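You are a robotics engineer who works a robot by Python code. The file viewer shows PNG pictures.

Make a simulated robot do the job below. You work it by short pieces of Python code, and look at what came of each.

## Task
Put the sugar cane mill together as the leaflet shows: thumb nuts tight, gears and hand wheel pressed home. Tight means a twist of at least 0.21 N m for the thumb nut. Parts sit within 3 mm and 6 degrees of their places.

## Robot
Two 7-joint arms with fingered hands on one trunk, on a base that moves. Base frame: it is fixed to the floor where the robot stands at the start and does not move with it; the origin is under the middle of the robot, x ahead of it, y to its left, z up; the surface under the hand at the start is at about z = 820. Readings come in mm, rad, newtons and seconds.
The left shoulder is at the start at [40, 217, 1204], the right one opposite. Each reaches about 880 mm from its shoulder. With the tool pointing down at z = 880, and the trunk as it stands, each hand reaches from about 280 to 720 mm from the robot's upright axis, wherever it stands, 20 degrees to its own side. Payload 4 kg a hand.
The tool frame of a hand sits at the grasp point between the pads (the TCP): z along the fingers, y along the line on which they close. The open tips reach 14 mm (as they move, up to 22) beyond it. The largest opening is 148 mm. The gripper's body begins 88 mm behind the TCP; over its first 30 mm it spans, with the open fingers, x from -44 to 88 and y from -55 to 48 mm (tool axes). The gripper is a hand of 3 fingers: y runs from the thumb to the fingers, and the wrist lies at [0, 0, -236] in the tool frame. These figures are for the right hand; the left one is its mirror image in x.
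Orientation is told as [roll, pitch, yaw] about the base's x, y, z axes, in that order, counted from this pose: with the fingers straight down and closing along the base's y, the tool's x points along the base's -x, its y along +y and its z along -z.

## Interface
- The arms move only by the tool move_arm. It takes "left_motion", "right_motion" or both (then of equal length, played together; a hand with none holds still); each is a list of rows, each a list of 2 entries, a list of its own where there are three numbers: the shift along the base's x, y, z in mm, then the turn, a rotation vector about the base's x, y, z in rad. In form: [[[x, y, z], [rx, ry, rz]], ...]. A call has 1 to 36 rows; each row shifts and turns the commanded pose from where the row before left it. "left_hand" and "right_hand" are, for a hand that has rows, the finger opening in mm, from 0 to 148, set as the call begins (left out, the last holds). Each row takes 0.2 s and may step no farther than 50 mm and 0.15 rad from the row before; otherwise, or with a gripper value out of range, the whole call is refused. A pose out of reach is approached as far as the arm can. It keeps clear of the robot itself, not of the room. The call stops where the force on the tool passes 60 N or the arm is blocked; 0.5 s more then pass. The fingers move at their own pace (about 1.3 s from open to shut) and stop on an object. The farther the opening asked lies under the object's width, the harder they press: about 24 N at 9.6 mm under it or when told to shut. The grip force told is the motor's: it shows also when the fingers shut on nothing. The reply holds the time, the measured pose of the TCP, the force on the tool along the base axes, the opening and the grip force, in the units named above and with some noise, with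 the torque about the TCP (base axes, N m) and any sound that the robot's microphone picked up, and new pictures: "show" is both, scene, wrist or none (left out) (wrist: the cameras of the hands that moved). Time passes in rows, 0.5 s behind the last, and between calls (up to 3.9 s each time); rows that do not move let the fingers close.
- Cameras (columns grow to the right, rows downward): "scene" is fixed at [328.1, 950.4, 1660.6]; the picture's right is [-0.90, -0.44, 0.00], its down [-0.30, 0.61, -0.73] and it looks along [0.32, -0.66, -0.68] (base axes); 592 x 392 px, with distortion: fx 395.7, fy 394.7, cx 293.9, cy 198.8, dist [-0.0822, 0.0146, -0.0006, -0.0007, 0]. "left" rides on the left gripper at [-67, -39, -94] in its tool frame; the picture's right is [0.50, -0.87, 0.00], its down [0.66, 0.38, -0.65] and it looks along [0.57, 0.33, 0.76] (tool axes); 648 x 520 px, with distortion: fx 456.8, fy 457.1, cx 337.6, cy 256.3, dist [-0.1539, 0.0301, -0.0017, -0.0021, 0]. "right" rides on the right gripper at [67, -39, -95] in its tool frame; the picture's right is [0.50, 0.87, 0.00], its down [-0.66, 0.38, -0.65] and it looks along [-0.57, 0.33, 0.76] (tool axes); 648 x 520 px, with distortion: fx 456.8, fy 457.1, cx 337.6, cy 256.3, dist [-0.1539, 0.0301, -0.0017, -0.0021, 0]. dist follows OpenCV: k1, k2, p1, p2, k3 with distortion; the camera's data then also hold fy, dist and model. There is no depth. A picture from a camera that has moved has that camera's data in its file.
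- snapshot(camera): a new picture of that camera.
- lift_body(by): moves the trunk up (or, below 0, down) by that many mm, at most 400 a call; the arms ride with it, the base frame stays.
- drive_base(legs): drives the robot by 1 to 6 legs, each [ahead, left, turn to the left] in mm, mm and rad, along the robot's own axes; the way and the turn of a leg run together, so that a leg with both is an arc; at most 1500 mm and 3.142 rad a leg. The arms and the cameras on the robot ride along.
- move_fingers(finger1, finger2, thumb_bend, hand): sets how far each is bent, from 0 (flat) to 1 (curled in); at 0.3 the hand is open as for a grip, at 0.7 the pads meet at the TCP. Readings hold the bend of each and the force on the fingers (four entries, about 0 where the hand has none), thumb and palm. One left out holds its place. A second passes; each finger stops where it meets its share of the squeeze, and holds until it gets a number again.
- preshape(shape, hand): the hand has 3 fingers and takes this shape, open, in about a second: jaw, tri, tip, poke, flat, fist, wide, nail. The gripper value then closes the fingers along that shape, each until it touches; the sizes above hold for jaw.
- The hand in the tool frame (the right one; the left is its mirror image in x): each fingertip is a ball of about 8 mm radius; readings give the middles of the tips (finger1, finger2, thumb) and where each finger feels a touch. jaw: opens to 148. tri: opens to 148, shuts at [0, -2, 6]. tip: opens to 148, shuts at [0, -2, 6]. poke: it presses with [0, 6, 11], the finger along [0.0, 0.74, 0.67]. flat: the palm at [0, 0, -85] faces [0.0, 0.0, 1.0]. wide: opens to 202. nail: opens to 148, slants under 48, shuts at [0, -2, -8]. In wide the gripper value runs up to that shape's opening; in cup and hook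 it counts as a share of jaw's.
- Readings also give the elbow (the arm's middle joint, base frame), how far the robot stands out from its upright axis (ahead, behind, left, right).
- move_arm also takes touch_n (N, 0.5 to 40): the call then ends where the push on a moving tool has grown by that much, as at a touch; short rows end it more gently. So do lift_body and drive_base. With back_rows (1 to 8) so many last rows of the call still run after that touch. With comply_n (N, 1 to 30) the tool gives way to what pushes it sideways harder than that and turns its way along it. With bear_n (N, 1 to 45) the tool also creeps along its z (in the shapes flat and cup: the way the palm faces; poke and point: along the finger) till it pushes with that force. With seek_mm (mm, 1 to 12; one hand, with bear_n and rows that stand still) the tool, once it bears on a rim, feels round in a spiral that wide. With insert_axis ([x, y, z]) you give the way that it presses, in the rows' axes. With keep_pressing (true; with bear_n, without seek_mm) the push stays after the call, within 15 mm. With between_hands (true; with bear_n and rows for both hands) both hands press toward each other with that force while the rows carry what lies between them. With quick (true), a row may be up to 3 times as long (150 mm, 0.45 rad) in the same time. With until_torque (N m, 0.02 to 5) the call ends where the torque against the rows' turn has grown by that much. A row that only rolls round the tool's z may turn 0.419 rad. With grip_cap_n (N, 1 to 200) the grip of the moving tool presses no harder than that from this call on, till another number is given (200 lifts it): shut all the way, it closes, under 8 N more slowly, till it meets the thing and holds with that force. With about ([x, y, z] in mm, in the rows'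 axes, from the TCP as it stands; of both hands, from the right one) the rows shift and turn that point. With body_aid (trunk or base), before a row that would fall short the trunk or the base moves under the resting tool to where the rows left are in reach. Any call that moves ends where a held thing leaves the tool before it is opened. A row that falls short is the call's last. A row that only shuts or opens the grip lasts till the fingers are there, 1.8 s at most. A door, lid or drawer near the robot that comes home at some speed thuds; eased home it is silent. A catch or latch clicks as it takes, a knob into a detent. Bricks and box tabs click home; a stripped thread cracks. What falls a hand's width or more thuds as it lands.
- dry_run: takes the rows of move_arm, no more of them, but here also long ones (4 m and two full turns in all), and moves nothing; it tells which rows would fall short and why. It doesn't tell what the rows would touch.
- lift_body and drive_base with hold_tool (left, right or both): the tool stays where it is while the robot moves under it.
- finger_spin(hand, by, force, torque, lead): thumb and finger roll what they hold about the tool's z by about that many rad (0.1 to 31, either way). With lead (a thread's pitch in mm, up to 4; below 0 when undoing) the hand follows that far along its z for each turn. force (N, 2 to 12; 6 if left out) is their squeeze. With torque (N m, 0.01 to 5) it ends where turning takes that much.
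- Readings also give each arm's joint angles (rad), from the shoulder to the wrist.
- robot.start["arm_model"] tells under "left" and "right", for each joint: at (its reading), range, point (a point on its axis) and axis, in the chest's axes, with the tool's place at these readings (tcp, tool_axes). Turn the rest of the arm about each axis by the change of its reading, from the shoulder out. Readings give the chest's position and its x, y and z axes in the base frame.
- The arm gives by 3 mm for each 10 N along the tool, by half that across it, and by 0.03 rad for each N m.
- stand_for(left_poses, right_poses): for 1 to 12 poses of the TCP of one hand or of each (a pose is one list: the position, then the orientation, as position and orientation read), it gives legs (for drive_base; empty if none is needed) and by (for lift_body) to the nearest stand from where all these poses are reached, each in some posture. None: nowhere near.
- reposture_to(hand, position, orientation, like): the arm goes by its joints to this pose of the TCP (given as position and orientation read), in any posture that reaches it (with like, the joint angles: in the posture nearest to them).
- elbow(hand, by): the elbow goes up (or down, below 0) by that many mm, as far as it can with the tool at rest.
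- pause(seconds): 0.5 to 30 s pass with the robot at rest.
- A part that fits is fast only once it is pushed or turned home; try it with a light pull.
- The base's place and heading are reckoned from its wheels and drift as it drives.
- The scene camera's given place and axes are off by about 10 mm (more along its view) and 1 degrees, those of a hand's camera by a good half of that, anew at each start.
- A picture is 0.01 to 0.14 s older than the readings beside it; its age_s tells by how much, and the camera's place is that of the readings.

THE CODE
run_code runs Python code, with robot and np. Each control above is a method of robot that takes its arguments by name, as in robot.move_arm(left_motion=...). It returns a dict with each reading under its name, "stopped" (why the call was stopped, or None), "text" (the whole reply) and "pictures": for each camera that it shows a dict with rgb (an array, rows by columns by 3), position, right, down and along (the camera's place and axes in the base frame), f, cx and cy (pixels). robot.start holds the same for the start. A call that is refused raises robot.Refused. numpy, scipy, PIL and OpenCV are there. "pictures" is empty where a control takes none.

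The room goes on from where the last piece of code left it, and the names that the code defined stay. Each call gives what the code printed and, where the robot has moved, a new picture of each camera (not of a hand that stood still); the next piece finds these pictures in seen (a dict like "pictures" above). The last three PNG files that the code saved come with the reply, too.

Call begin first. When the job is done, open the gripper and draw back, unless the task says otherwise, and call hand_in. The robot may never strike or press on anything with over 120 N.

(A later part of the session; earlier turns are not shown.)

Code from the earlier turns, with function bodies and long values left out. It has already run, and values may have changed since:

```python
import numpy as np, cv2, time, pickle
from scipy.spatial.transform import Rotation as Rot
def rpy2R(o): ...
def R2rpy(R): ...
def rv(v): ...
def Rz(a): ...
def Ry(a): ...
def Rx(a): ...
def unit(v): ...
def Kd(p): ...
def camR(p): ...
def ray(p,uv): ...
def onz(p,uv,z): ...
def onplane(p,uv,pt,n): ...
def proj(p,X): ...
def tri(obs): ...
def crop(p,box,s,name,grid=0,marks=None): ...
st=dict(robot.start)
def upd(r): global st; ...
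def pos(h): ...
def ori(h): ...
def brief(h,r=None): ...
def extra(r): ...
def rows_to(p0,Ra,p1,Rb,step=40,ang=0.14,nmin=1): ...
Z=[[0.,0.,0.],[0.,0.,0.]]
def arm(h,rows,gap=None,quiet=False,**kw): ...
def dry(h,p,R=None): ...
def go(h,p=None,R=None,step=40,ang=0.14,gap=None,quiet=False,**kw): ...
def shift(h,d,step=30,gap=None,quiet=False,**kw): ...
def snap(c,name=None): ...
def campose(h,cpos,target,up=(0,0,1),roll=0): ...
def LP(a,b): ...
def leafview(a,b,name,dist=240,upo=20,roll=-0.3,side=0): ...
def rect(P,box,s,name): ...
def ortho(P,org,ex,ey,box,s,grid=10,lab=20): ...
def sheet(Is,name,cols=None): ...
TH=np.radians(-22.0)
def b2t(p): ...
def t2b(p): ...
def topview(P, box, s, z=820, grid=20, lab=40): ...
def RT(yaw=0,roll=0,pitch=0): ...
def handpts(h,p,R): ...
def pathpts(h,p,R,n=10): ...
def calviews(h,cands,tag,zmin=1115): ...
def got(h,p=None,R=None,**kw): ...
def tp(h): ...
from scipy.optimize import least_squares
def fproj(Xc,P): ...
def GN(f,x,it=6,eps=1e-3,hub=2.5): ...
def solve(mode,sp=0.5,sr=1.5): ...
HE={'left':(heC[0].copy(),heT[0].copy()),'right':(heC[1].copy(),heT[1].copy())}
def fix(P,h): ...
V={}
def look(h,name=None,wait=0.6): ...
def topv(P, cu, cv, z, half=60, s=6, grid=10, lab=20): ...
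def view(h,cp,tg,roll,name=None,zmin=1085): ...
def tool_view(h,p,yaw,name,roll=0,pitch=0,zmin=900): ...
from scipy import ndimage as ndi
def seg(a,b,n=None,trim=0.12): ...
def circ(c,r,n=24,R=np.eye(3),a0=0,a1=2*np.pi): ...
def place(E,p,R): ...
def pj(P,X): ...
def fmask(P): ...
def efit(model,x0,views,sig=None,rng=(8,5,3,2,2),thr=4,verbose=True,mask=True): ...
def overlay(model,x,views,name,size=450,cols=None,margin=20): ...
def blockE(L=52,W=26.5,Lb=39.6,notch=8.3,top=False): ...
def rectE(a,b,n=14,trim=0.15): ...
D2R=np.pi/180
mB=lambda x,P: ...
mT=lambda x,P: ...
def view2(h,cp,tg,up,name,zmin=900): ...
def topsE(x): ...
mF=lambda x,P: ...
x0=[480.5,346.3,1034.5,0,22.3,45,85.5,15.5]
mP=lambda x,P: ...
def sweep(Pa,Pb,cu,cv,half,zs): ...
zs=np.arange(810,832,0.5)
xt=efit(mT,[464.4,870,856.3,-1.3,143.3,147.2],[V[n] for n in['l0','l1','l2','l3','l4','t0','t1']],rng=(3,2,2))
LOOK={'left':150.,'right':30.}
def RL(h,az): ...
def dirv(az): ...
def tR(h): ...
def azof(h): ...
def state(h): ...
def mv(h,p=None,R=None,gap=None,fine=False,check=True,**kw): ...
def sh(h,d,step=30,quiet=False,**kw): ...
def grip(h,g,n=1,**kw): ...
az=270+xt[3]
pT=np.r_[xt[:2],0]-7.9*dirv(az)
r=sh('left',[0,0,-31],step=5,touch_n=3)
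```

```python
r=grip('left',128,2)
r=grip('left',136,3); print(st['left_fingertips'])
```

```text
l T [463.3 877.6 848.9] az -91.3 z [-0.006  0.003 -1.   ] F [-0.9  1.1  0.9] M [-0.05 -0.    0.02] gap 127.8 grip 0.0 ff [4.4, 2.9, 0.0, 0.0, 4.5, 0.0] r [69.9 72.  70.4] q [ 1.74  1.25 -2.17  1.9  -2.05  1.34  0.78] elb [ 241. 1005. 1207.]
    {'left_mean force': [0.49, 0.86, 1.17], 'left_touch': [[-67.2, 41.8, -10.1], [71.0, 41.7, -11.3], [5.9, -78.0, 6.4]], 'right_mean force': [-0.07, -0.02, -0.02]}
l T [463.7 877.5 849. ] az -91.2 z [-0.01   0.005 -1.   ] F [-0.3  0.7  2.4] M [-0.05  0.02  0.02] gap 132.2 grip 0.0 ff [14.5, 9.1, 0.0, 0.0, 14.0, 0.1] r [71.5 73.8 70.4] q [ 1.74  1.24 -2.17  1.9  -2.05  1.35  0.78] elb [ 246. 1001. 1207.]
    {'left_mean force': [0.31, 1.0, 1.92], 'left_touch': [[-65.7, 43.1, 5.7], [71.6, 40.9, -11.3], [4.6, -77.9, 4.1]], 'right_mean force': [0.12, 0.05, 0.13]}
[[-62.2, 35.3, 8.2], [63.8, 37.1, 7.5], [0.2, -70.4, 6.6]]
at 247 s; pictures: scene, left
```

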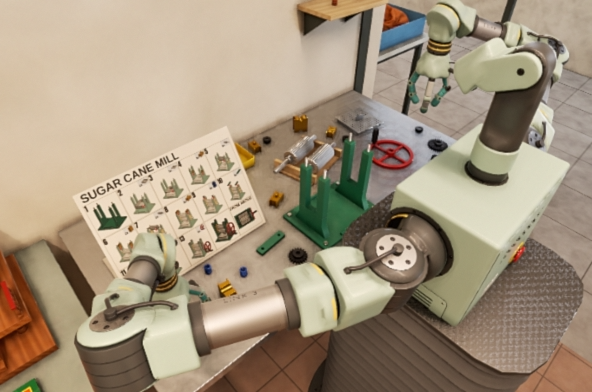

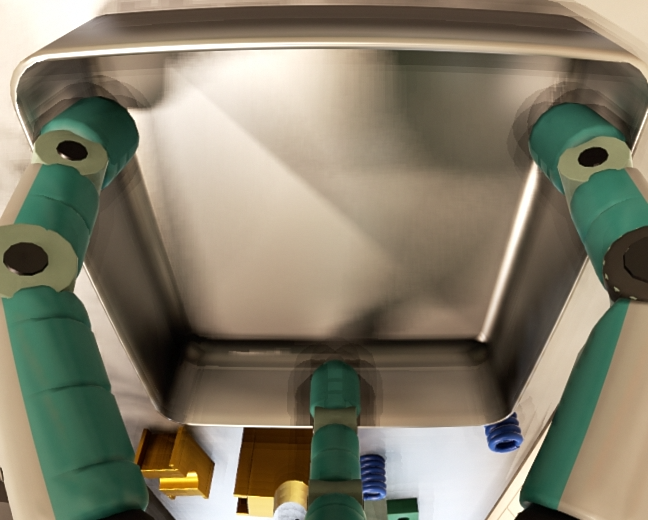

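```python
def inhand(P,p,R):
    return (np.array(p)-P['tp'])@P['tR'], P['tR'].T@R
def m6(E): return lambda x,P: place(E,x[:3],rv([x[4]*D2R,x[5]*D2R,0])@Rz(x[3]*D2R))
def R6(x): return rv([x[4]*D2R,x[5]*D2R,0])@Rz(x[3]*D2R)
trayE=rectE(142.3,146.3,30,0.1)
P0=look('left','t2'); xa=efit(m6(trayE),[464.4,870.1,859,-1.2,0,0],[P0],sig=[5,5,5,5,0.01,0.01],rng=(8,5,3,2))
sh('left',[0,0,15],step=4); r=upd(robot.pause(seconds=1)); print(r['left_mean force'],r['left_finger forces'])
P1=look('left','t3'); xb=efit(m6(trayE),xa+[0,0,15,0,0,0],[P1],sig=[5,5,5,5,3,3],rng=(8,5,3,2))
sheet(overlay(m6(trayE),xa,[P0],None,800)+overlay(m6(trayE),xb,[P1],None,800),'a.png')
```

```text
fit [463.35 869.73 858.65  -1.09  -0.    -0.  ] n [79] med 0.31 sd [0.03 0.03 0.04 0.03 0.01 0.01]
l T [463.5 878.1 863.2] az -91.3 z [-0.007  0.006 -1.   ] F [-0.8 -0.3 -2.2] M [ 0.04 -0.01 -0.02] gap 132.5 grip 0.1 ff [21.9, 10.5, 0.0, 0.0, 21.0, 0.0] r [72.1 76.1 69.1] q [ 1.77  1.26 -2.16  1.92 -2.05  1.39  0.76] elb [ 240. 1006. 1210.]
    {'left_touch': [[-67.7, 44.1, 5.7], [73.2, 41.3, -4.0], [4.6, -77.5, -2.5]]}
[0.14, 0.11, -2.01] [23.4, 10.1, 0.0, 0.0, 22.4, 0.0]
fit [463.06 868.47 871.82  -1.43  -2.1    1.07] n [88] med 0.77 sd [0.13 0.04 0.06 0.06 0.06 0.13]
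at 250 s; pictures: scene, left, a.png
```

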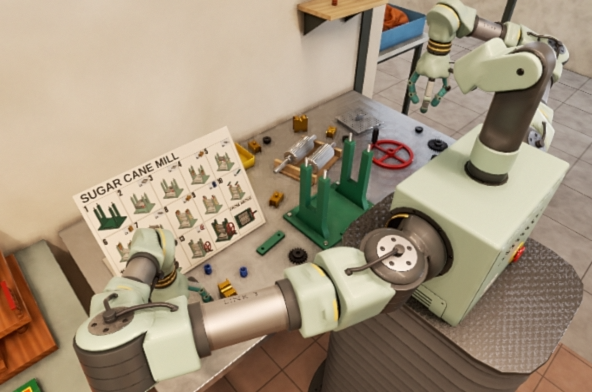

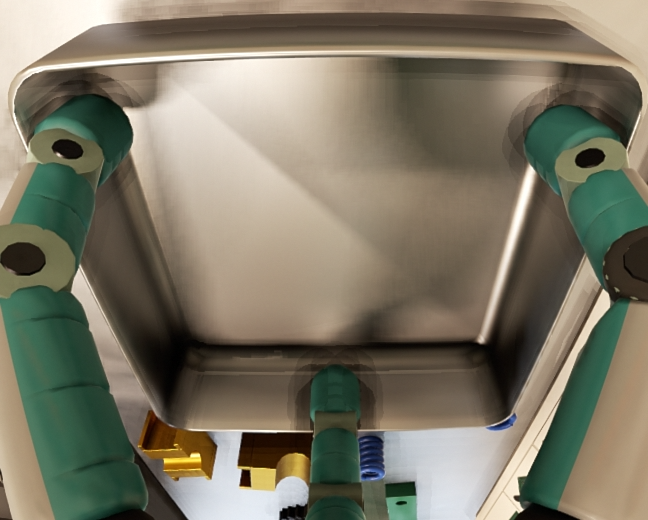

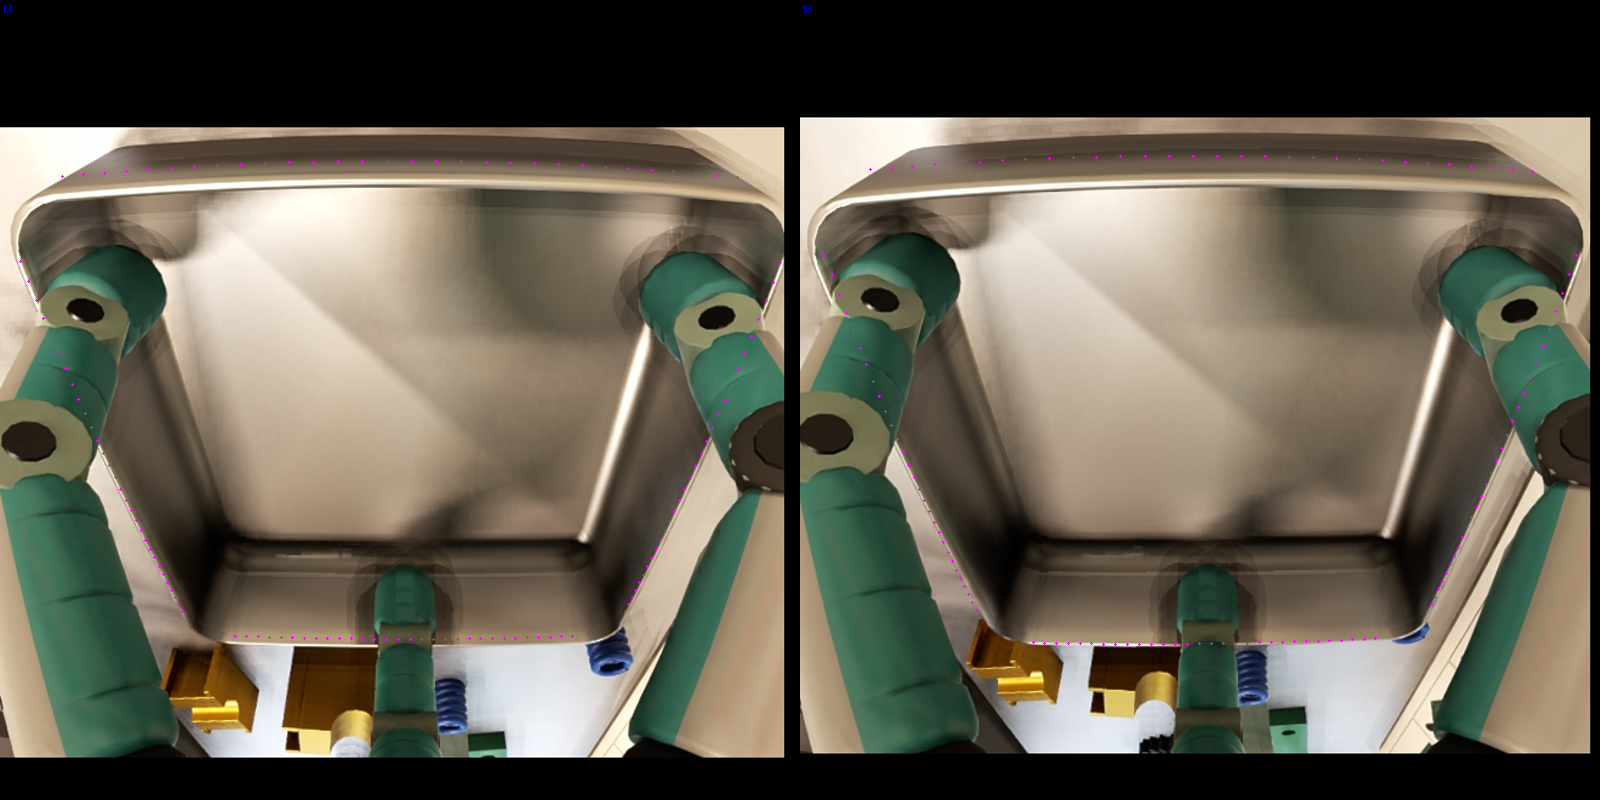

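```python
r=upd(robot.pause(seconds=3)); state('left')
P1=look('left','t4')
def tray_fit(P,x0,rng=(5,3,2,2)):
    return efit(m6(trayE),x0,[P],sig=[5,5,5,5,3,3],rng=rng)
def fit_pts(model,x0,P,uv,sig):
    # fit so that the given picture points lie on the model's outline
    def f(x):
        E=model(x,P); u=pj(P,E[:,:3]); t=pj(P,E[:,:3]+0.1*E[:,3:])-u; t/=np.linalg.norm(t,axis=1)[:,None]
        out=[]
        for q in uv:
            k=np.linalg.norm(u-q,axis=1).argmin(); out.append(np.cross(np.r_[t[k],0],np.r_[q-u[k],0])[2])
        return np.r_[out,(x-np.array(x0))/sig]
    return least_squares(f,np.array(x0,float)).x
xb=fit_pts(m6(trayE),[463.3,864.5,873,-1.2,0,0],P1,np.array([(150,58),(330,56),(520,62),(15,115),(125,350),(150,398),(570,305),(530,390),(230,429),(440,429)]),np.array([5,5,5,5,3,3]))
print(xb); xb=tray_fit(P1,xb,(3,2,2)); overlay(m6(trayE),xb,[P1],'a.png',1100);
```

```text
l T [463.5 878.1 863.1] az -91.3 z [-0.007  0.006 -1.   ] F [ 0.6  1.1 -2.2] M [ 0.02 -0.02  0.  ] gap 130.6 grip 0.1 ff [27.5, 8.9, 0.1, 0.1, 27.2, 0.0] r [72.2 76.1 68.1] q [ 1.77  1.26 -2.16  1.92 -2.05  1.39  0.76] elb [ 240. 1006. 1210.]
[463.872 865.332 873.904  -1.201   0.628  -0.307]
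fit [465.16 865.46 874.75  -1.37   0.7    1.01] n [83] med 0.52 sd [0.15 0.04 0.07 0.05 0.05 0.13]
at 254 s; pictures: scene, a.png
```

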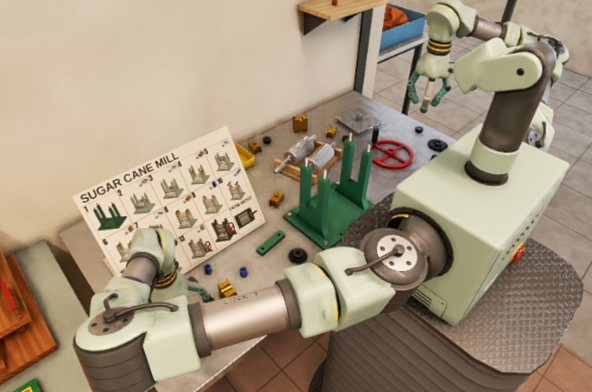

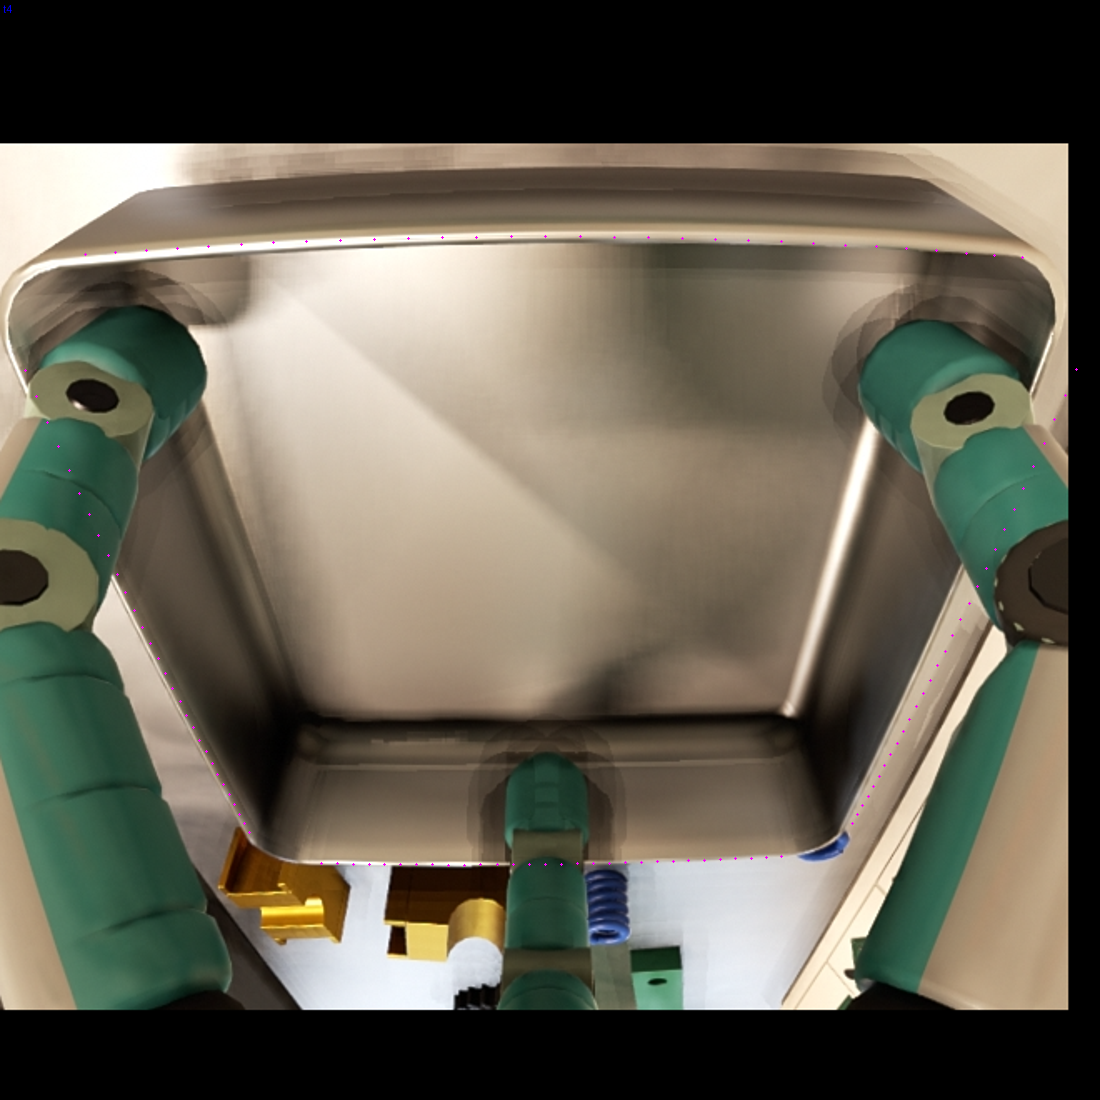

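```python
FC=np.array([480.4,346.0,0])
xb=np.array([463.9,865.4,874,-1.25,0.5,-0.2])
hT,hR=inhand(P1,xb[:3],R6(xb)); print(hT)
def objpose(h,hT,hR): return tp(h)+tR(h)@hT, tR(h)@hR
def toolfor(p,R,hT,hR):
    Rt=R@hR.T; return np.array(p)-Rt@hT, Rz(TH)@Rt
mv('left',[450,870,1000],step=20); mv('left',[450,800,1115],step=20)
p,R=toolfor(FC+[0,0,1125],Rz(-np.pi/2),hT,hR); print(p)
mv('left',p,R,step=20,ang=0.08,fine=True); state('left')
grip('right',148)
view2('right',(440,90,1210),(480,346,1040),(0,0,-1),'t5',zmin=1000)
P=look('left','t6')
```

```text
[ 11.201   5.789 -10.984]
[ 492.968  346.694 1113.991]
l T [ 493.2  347.9 1115. ] az 179.7 z [ 0.004  0.013 -1.   ] F [-0.5 -0.6 -2.6] M [-0.04 -0.01  0.  ] gap 132.6 grip 0.1 ff [32.1, 3.9, 0.0, 0.1, 31.9, 0.1] r [72.2 76.1 68.3] q [ 2.03 -0.04 -1.69  1.48 -1.67  1.8  -0.14] elb [ 435.  621. 1362.]
r T [ 419.3   60.1 1120.6] az 0.0 z [ 0.002  0.003 -1.   ] F [ 0.1 -0.3  0.3] M [-0.01 -0.01  0.01] gap 147.0 grip 0.1 ff [0.2, 0.0, 0.0, 0.0, 0.0, 0.1] r [81.6 82.  82.2] q [ 2.27  1.3  -1.85  2.09 -2.06  2.3   2.06] elb [ 211. -110. 1278.]
    {'left_mean force': [0.0, 0.04, -2.08], 'left_touch': [[-67.4, 42.7, 1.3], [73.9, 39.7, -0.5], [3.9, -77.8, -2.9]], 'right_mean force': [-0.02, 0.08, -0.08]}
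t5 tcp [ 455.  189. 1140.] wrist [ 445.  126. 1367.] zmin 1114
at 271 s; pictures: scene, right, left
```

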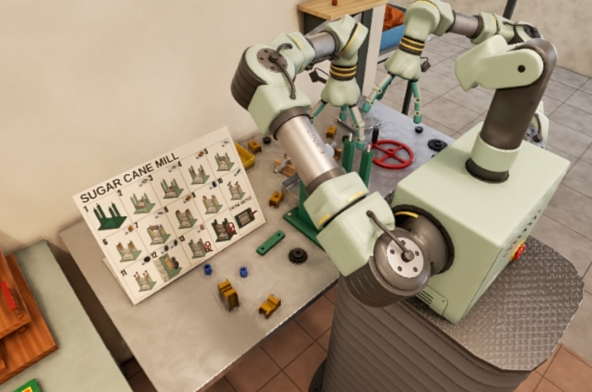

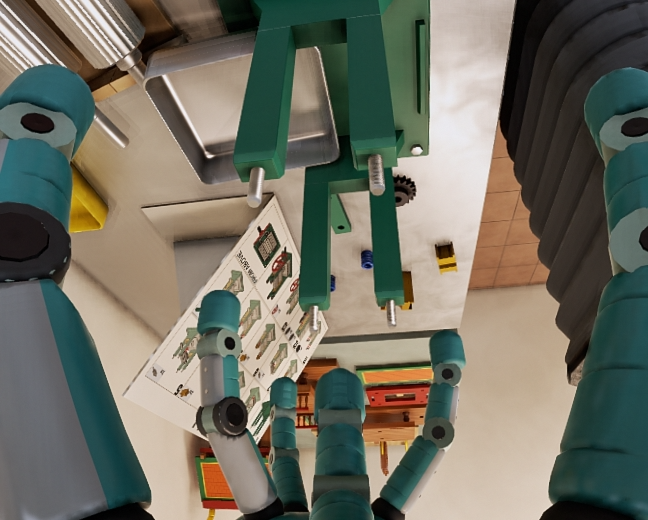

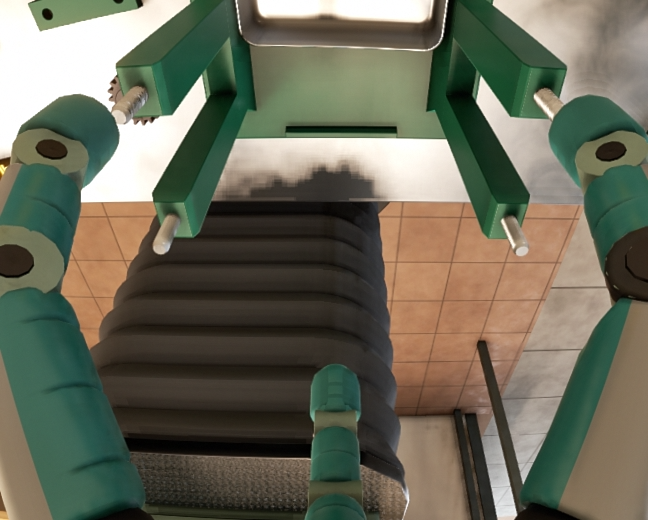

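```python
state('left'); print(st['text'][-900:])
grip('left',148)
mv('left',[440,640,1200],RL('left',-90))
view2('right',(560,330,1270),(580,346,850),(0,-1,0),'t7',zmin=1080)
view2('right',(600,200,1220),(580,346,850),(0,0,-1),'t8',zmin=1080)
sheet([topv(V[n],640,340,860,(220,220),2,20,40) for n in['t7','t8'] if n in V],'a.png')
```

```text
l T [ 491.9  348.2 1115.4] az 179.8 z [ 0.002  0.012 -1.   ] F [-1.2  0.1 -0.3] M [-0.04 -0.01 -0.01] gap 136.0 grip 0.0 ff [0.0, 0.1, 0.0, 0.1, 0.0, 0.1] r [76.  75.8 76.3] q [ 2.04 -0.04 -1.69  1.48 -1.66  1.81 -0.15] elb [ 431.  621. 1363.]
, [-0.3, -76.3, 5.8]]
left_joint angles: [2.035, -0.045, -1.691, 1.477, -1.665, 1.806, -0.147]
left_elbow: [632.2, 413.9, 1363.3]
right_position: [494.6, 4.9, 1140.7]
right_orientation: [0.14, -0.242, 0.492]
right_force: [-0.4, 0.4, 1.1]
right_mean force: [-0.35, -0.17, -0.09]
right_torque: [-0.02, 0.01, 0.04]
right_finger_gap: 147.1
right_grip_force: 0.0
right_shape: jaw
right_bend: [0.3, 0.3, 0.31]
right_finger forces: [0.0, 0.1, 0.1, 0.0, 0.0, 0.0]
right_fingertips: [[70.4, 41.2, 5.9], [-70.7, 41.6, 5.3], [0.2, -82.2, 5.8]]
right_joint angles: [2.124, 1.117, -1.689, 2.075, -1.649, 1.85, 1.089]
right_elbow: [216.8, -173.6, 1296.8]
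trunk travel left (down, up): [-375.0, 131.0]
robot x, y, heading: [231.9, 389.2, -0.379]
stands out: [534.0, 276.0, 276.0, 604.0]
chest position: [233.9, 387.9, 1202.7]
chest axes: [[0.9288, -0.3704, -0.0041], [0.3705, 0.9288, 0.0021], [0.003, -0.0034, 1.0]]
l T [ 491.8  349.5 1116.8] az 179.8 z [ 0.002  0.012 -1.   ] F [-0.2  0.  -0.4] M [-0.04 -0.03 -0.02] gap 147.3 grip 0.0 ff [0.0, 0.0, 0.1, 0.1, 0.1, 0.0] r [82.  81.9 82.4] q [ 2.04 -0.04 -1.69  1.48 -1.66  1.81 -0.14] elb [ 436.  622. 1367.]
    {'left_mean force': [-0.13, -0.29, -0.29], 'right_mean force': [0.03, 0.12, -0.18]}
t7 tcp [ 566.  331. 1148.] wrist [ 557.  479. 1332.] zmin 1092
t8 tcp [ 594.  242. 1105.] wrist [ 584.  318. 1328.] zmin 1073
low 1072.9797263731105
at 279 s; pictures: scene, right, left, a.png
```

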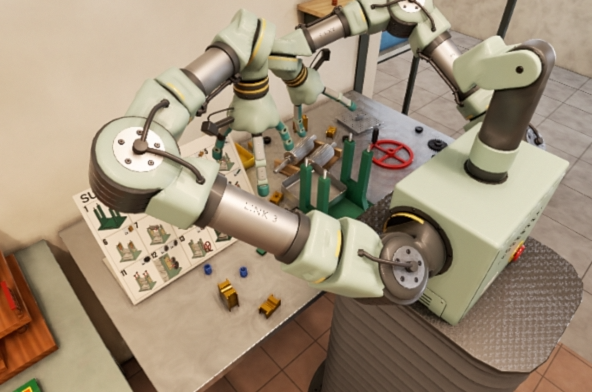

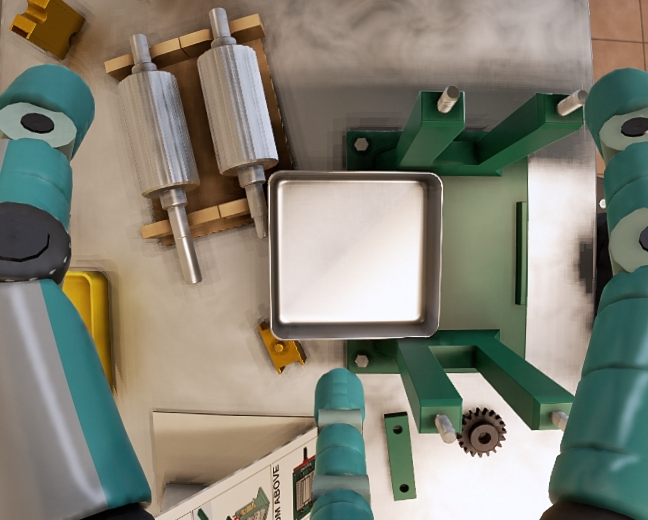

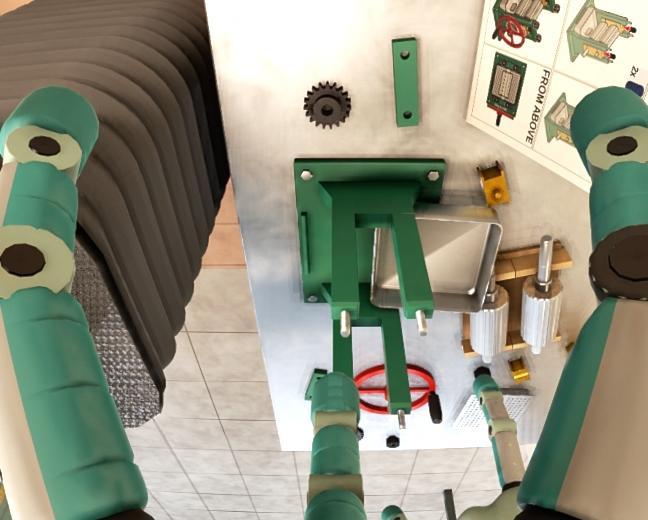

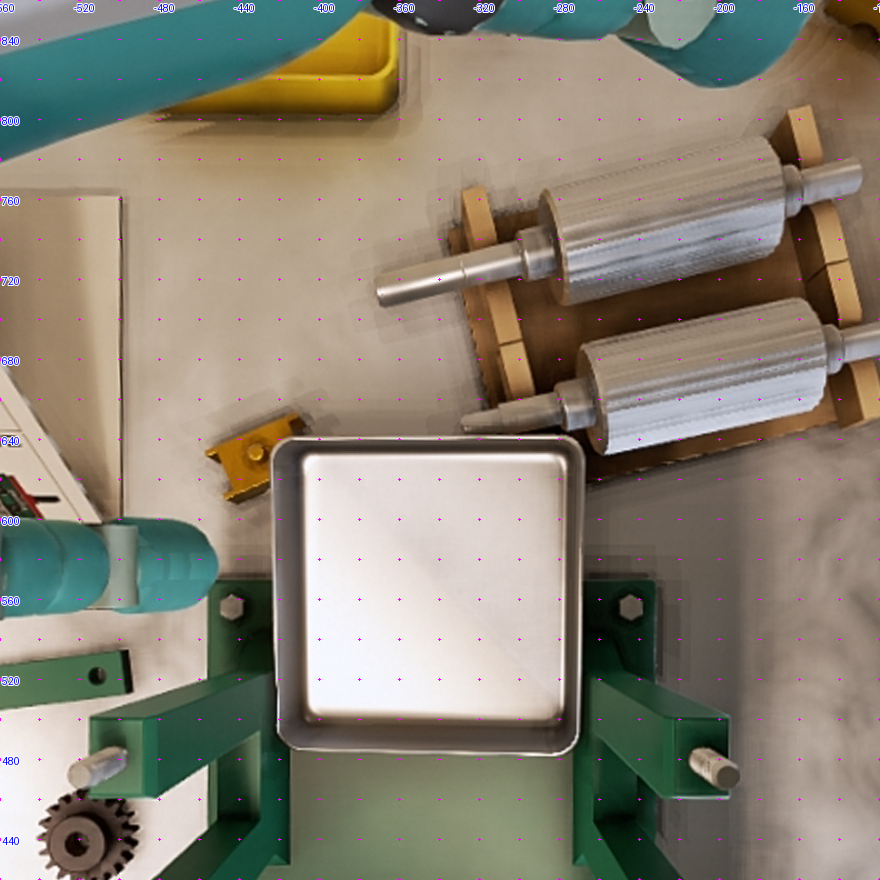

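```python
P=look('left','t9')
xb=fit_pts(m6(trayE),[561,346,876,-90,0,-5],V['t7'],np.array([(300,172),(400,173),(270,200),(271,300),(300,338),(410,336),(441,200),(439,300)]),np.array([5,5,3,3,1,5]))
print(xb)
xb=efit(m6(trayE),xb,[V['t7'],V['t9'],V['t5']],sig=[5,5,5,5,3,5],rng=(6,4,3,2,2)); overlay(m6(trayE),xb,[V['t7'],V['t9'],V['t5']],'a.png',600);
```

```text
[561.014 345.349 883.527 -90.262  -0.257  -4.248]
fit [558.54 344.13 887.01 -89.79   0.06  -9.28] n [85, 91, 101] med 0.34 sd [0.07 0.06 0.11 0.07 0.1  0.17]
at 280 s; pictures: scene, a.png
```

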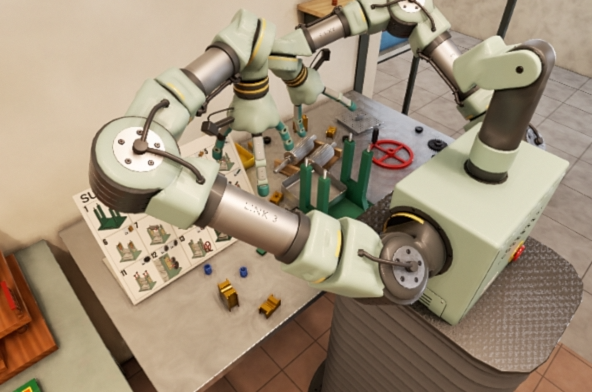

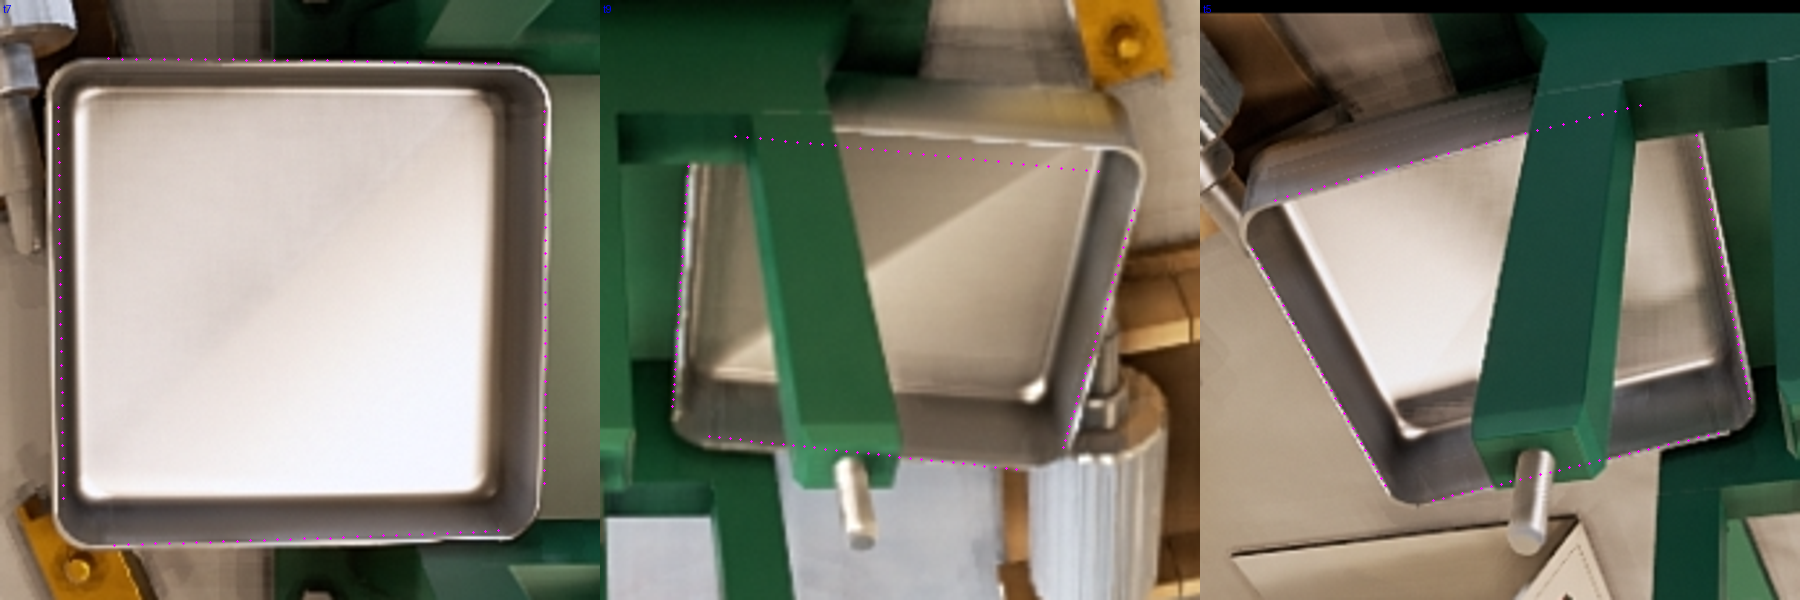

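```python
print(onz(V['t7'],(442,255),871))
mv('right',[430,60,1180],RL('right',0))
mv('left',[490,346,1120],RL('left',180),gap=38,fine=True); state('left')
mv('left',[490,346,990],step=25); state('left')
mv('left',[490,346,895],step=25,fine=True); state('left')
```

```text
[484.5   345.629 871.   ]
l T [ 490.5  345.6 1119.1] az 179.7 z [ 0.001  0.005 -1.   ] F [ 0.  -0.5  0.3] M [ 0.01 -0.01  0.02] gap 37.7 grip 0.0 ff [0.0, 0.0, 0.0, 0.0, 0.0, 0.0] r [26.4 25.7 26.6] q [ 2.04 -0.04 -1.68  1.48 -1.66  1.81 -0.14] elb [ 434.  623. 1365.]
l T [490.5 348.3 991.4] az 179.6 z [-0.001  0.004 -1.   ] F [-0.4  0.2 -0.9] M [-0.01 -0.   -0.03] gap 37.7 grip 0.0 ff [0.1, 0.0, 0.0, 0.1, 0.0, 0.1] r [26.4 25.7 26.6] q [ 1.81 -0.04 -1.79  1.6  -1.81  1.6   0.06] elb [ 462.  624. 1286.]
l T [489.1 345.2 894.8] az 179.6 z [ 0.001  0.005 -1.   ] F [-0.1 -0.2 -0.8] M [-0.01 -0.03  0.  ] gap 37.7 grip 0.0 ff [0.0, 0.0, 0.0, 0.1, 0.0, 0.0] r [26.4 25.7 26.6] q [ 1.64 -0.08 -1.9   1.57 -1.92  1.48  0.14] elb [ 468.  608. 1220.]
at 291 s; pictures: scene, right, left
```

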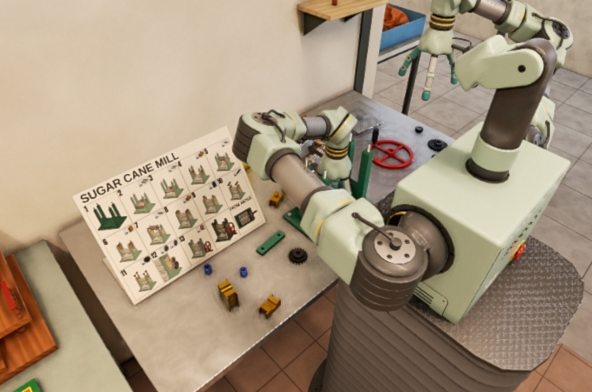

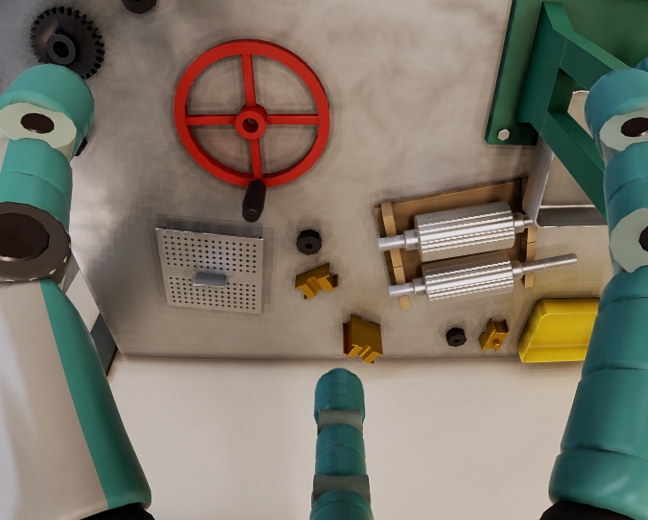

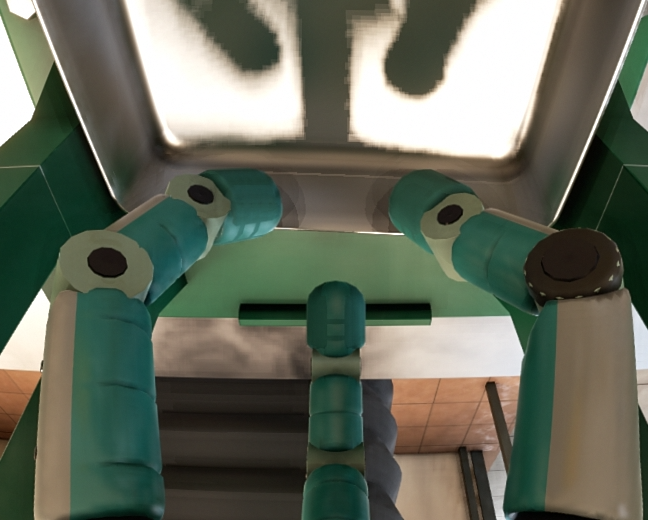

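```python
P=look('left',wait=0); print(onz(P,(337,232),871))
sh('left',[0,0.6,-27],step=5,touch_n=3)
grip('left',0,4,grip_cap_n=10)
```

```text
[478.395 344.422 871.   ]
l T [489.3 347.6 867.4] az 179.7 z [-0.001  0.004 -1.   ] F [-0.6  0.1  0.1] M [-0.03  0.02 -0.04] gap 37.7 grip 0.0 ff [0.0, 0.0, 0.0, 0.1, 0.0, 0.1] r [26.4 25.7 26.6] q [ 1.59 -0.08 -1.92  1.55 -1.96  1.44  0.15] elb [ 467.  610. 1204.]
l T [490.  346.6 866.7] az 179.7 z [-0.001  0.004 -1.   ] F [ 0.3 -0.5 -0.1] M [-0.04 -0.01  0.02] gap 0.4 grip 10.7 ff [0.1, 10.5, 0.1, 0.1, 10.9, 0.0] r [6.8 9.9 6.4] q [ 1.59 -0.08 -1.92  1.55 -1.96  1.44  0.15] elb [ 469.  609. 1202.]
    {'left_mean force': [0.01, -0.28, 0.03], 'left_touch': [None, [4.3, 2.8, 5.8], [2.1, -3.7, 5.7]], 'right_mean force': [-0.04, 0.03, 0.18]}
at 295 s; pictures: scene, left
```

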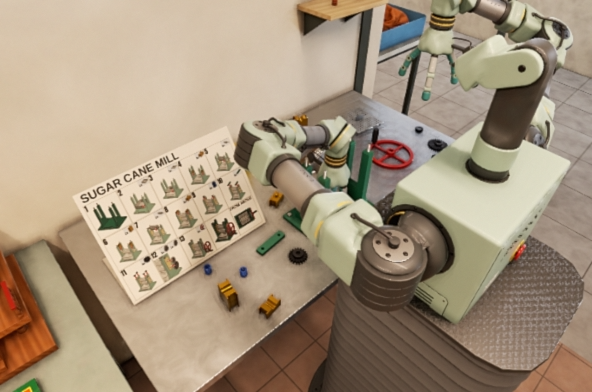

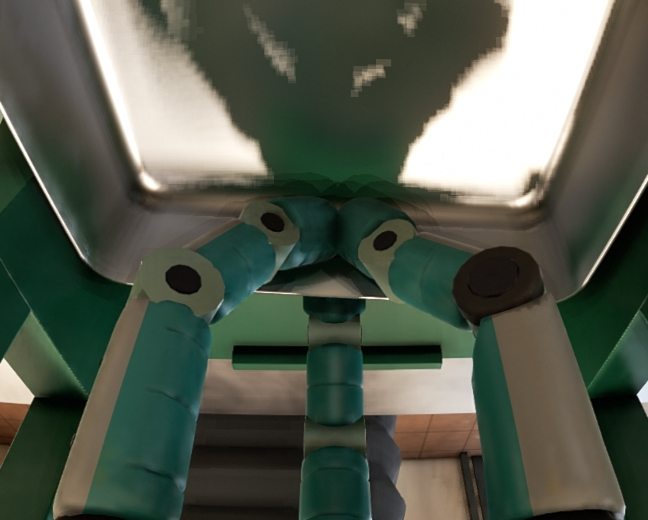

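```python
r=sh('left',[-35,0,0.5],step=3.5,touch_n=6)
if not r['stopped']: r=sh('left',[-35,0,0],step=3.5,touch_n=6)
```

```text
l T [453.4 347.3 866.9] az 179.7 z [ 0.001  0.005 -1.   ] F [ 0.8 -1.   0.2] M [-0.01  0.01  0.04] gap 0.3 grip 10.2 ff [0.0, 10.6, 0.0, 0.0, 11.4, 0.1] r [6.4 8.8 6.4] q [ 1.6  -0.08 -1.92  1.68 -2.    1.44  0.29] elb [ 467.  607. 1202.]
    {'left_touch': [None, [3.9, 3.6, 6.3], [0.8, -5.0, 5.6]]}
l T [418.3 346.3 866.9] az 179.7 z [-0.001  0.004 -1.   ] F [ 0.5 -0.9 -0.1] M [-0.01 -0.01  0.04] gap 0.3 grip 9.8 ff [0.0, 10.9, 0.1, 0.1, 12.2, 0.1] r [6.4 8.8 6.4] q [ 1.59 -0.1  -1.92  1.78 -2.05  1.45  0.42] elb [ 466.  608. 1205.]
    {'left_touch': [None, [4.5, 2.9, 6.7], [1.1, -4.0, 6.6]]}
at 300 s; pictures: scene, left
```

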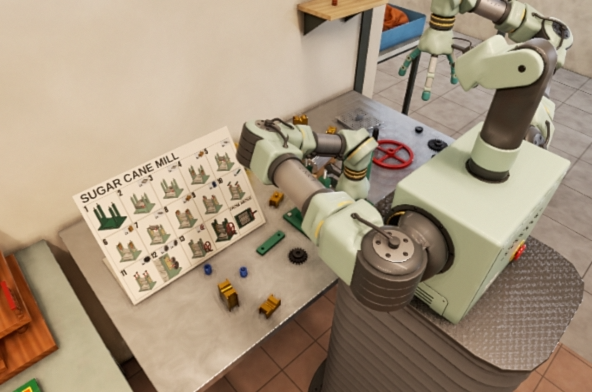

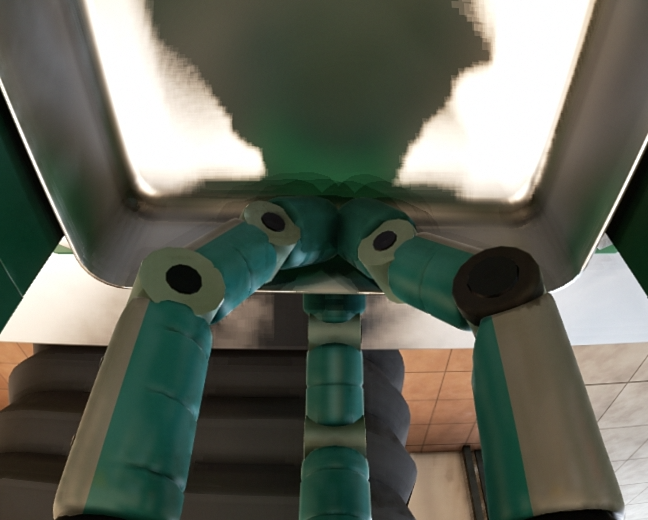

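```python
r=sh('left',[-16,0,0],step=1.5,touch_n=3)
```

```text
l T [409.8 345.6 867.6] az 179.7 z [-0.001  0.004 -1.   ] F [ 0.6  1.2 -0.7] M [0.03 0.01 0.02] gap 0.1 grip 11.0 ff [0.0, 11.2, 0.0, 0.0, 13.7, 0.0] r [ 6.4 10.4  6.4] q [ 1.59 -0.1  -1.92  1.82 -2.06  1.46  0.45] elb [ 465.  604. 1202.]
    {'left_touch': [None, [3.5, 1.9, 6.6], [1.9, -4.5, 3.9]], 'stopped in row 11 (left hand)': "the force on the tool changed by as much as was asked; the commanded pose now lies on the row's line, as far along as the tool got"}
at 303 s; pictures: scene, left
```

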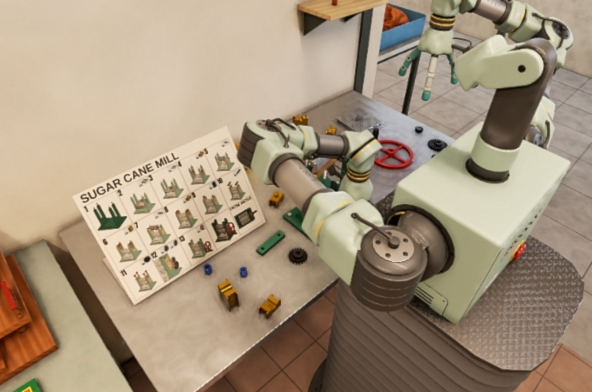

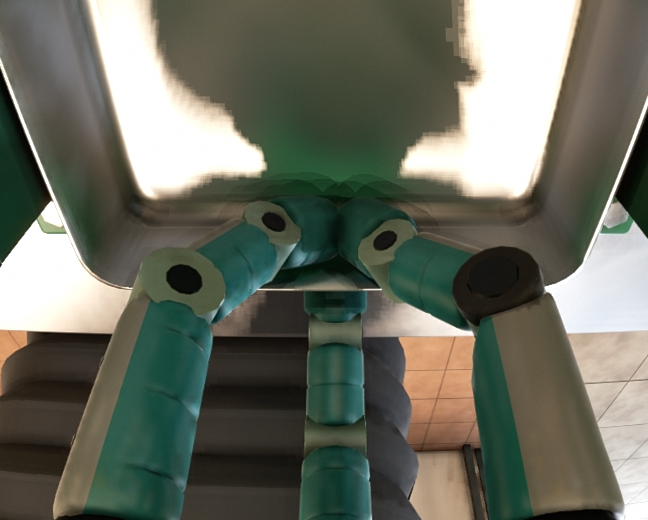

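```python
grip('left',30,2)
mv('left',[410,346,900],step=10); mv('left',[420,346,1130],gap=60)
grip('left',148)
view2('left',(480,350,1290),(480,346,850),(0,1,0),'t10',zmin=1080)
view2('left',(400,380,1290),(480,346,850),(-0.5,1,0),'t11',zmin=1080)
vs=[V[n] for n in('t10','t11') if n in V]
xb=efit(m6(trayE),[480.4,346,871,-90,0,0],vs,sig=[5,5,2,5,1,3],rng=(4,3,2,2))
sheet([ortho(P,FC+[0,0,871],[0,-1,0],[1,0,0],(-100,-100,100,100),4.5) for P in vs],'a.png')
```

```text
l T [409.3 345.7 868. ] az 179.6 z [-0.001  0.004 -1.   ] F [0.  0.  0.2] M [ 0.02 -0.    0.01] gap 31.1 grip 0.1 ff [0.1, 0.1, 0.1, 0.1, 0.1, 0.0] r [22.8 22.7 23.4] q [ 1.59 -0.1  -1.92  1.82 -2.06  1.46  0.45] elb [ 466.  600. 1202.]
    {'left_mean force': [0.21, 0.3, -0.58], 'right_mean force': [-0.14, 0.12, 0.15]}
l T [ 419.9  344.4 1130.7] az 179.6 z [ 0.001  0.005 -1.   ] F [ 0.   0.4 -0.4] M [0.02 0.02 0.  ] gap 145.3 grip 0.0 ff [0.0, 0.0, 0.0, 0.0, 0.1, 0.0] r [82.1 82.  81.5] q [ 2.07 -0.03 -1.58  1.7  -1.64  1.79  0.1 ] elb [ 426.  625. 1376.]
    {'left_mean force': [-0.13, -0.11, -0.12], 'right_mean force': [-0.1, -0.01, 0.01]}
t10 tcp [ 480.  352. 1168.] wrist [ 480.  199. 1348.] zmin 1111
(480, 350, 1290) left hand would fall short: row 8, 9 (row 8: the arm would meet the robot's body; short by 8.0 mm and 0.175 rad; no clear posture reaches the last pose from here; it does with the base 0.0 mm ahead an
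t11 tcp [ 420.  373. 1170.] wrist [ 454.  249. 1368.] zmin 1118
fit [476.97 344.65 877.97 -90.28  -0.94   1.45] n [120] med 0.02 sd [0.08 0.1  0.4  0.09 0.43 0.3 ]
at 313 s; pictures: scene, left, a.png
```

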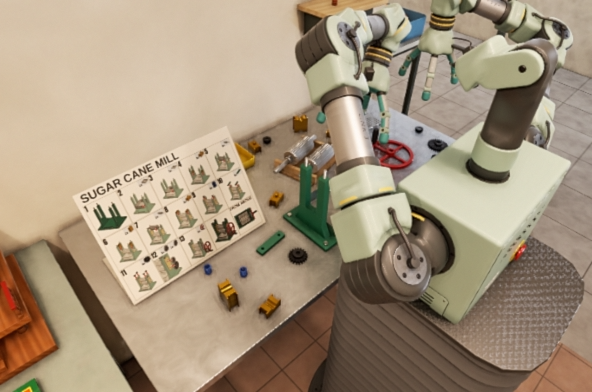

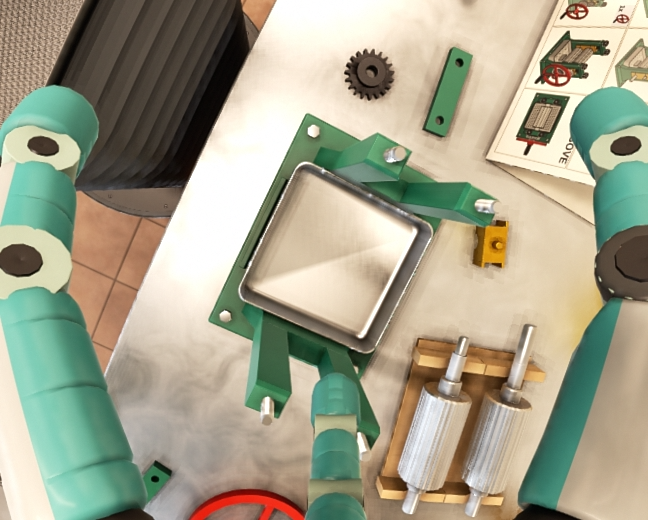

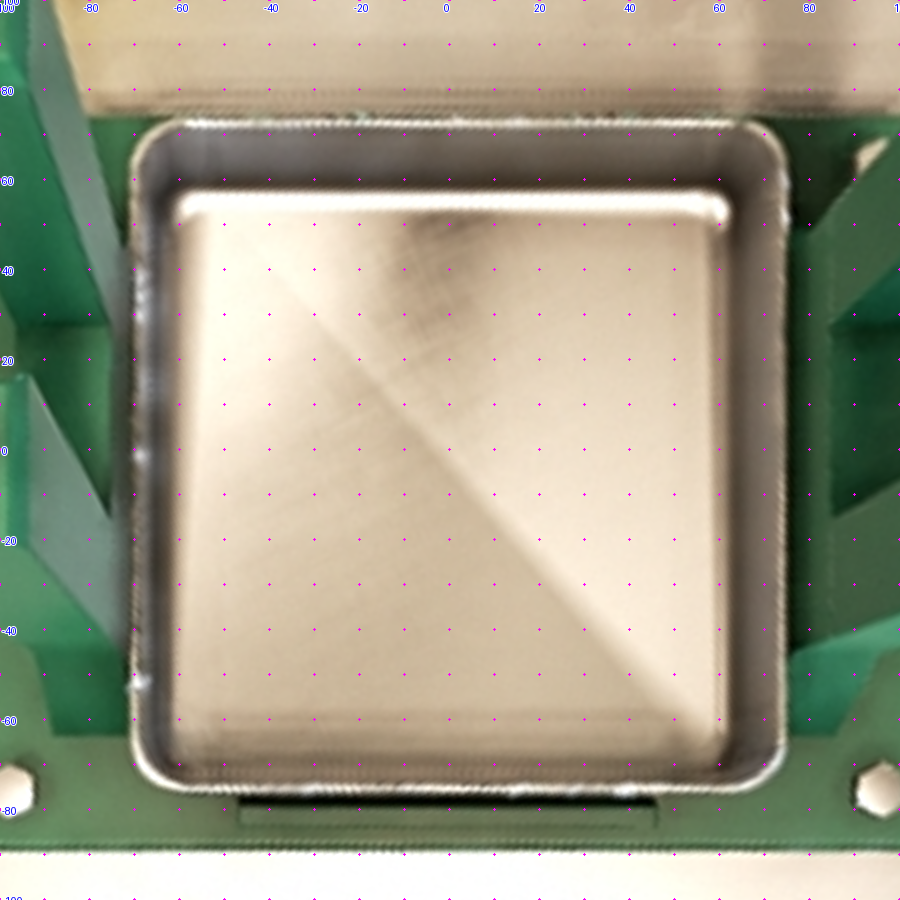

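```python
mv('left',[420,700,1200],RL('left',-110))
view2('right',(480,346,1290),(480,346,850),(0,-1,0),'t12',zmin=1080)
view2('right',(470,330,1290),(480,346,850),(-1,-0.6,0),'t13',zmin=1080)
vs=[V[n] for n in('t12','t13') if n in V]
for P in vs:
    xb=efit(m6(trayE),[479,344,871,-90,0,0],[P],sig=[5,5,.01,5,.01,.01],rng=(3,2,2))
    efit(mP,[480.5,346.3,831,0,180,239],[P],sig=[5,5,.01,5,5,5],rng=(3,2,2,1.5))
    efit(mF,[480.4,346,1034.8,0,22.6,44.8,85,15.3],[P],sig=[5,5,2,5,.01,.01,.01,.01],rng=(3,2,2,1.5))
sheet([ortho(P,FC+[0,0,871],[0,-1,0],[1,0,0],(-100,-100,100,100),4.5) for P in vs],'a.png')
```

```text
t12 tcp [ 480.  343. 1167.] wrist [ 480.  497. 1346.] zmin 1110
t13 tcp [ 470.  333. 1167.] wrist [ 598.  406. 1352.] zmin 1109
fit [480.31 344.79 871.   -89.86  -0.     0.  ] n [120] med 1.0 sd [0.1  0.1  0.01 0.13 0.01 0.01]
fit [480.16 346.18 831.     0.05 179.12 238.48] n [52] med 0.23 sd [0.09 0.22 0.01 0.08 0.18 0.44]
fit [ 480.37  346.09 1034.91   -0.04   22.6    44.8    85.     15.3 ] n [66] med 0.27 sd [0.06 0.07 0.19 0.04 0.01 0.01 0.01 0.01]
fit [479.37 343.66 871.   -89.93  -0.    -0.  ] n [100] med 0.25 sd [0.07 0.08 0.01 0.09 0.01 0.01]
fit [480.56 345.53 831.     0.11 179.18 239.84] n [63] med 0.15 sd [0.09 0.12 0.01 0.08 0.18 0.23]
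fit [ 480.67  345.53 1035.06    0.05   22.6    44.8    85.     15.3 ] n [76] med 0.26 sd [0.05 0.06 0.17 0.03 0.01 0.01 0.01 0.01]
at 324 s; pictures: scene, right, left, a.png
```

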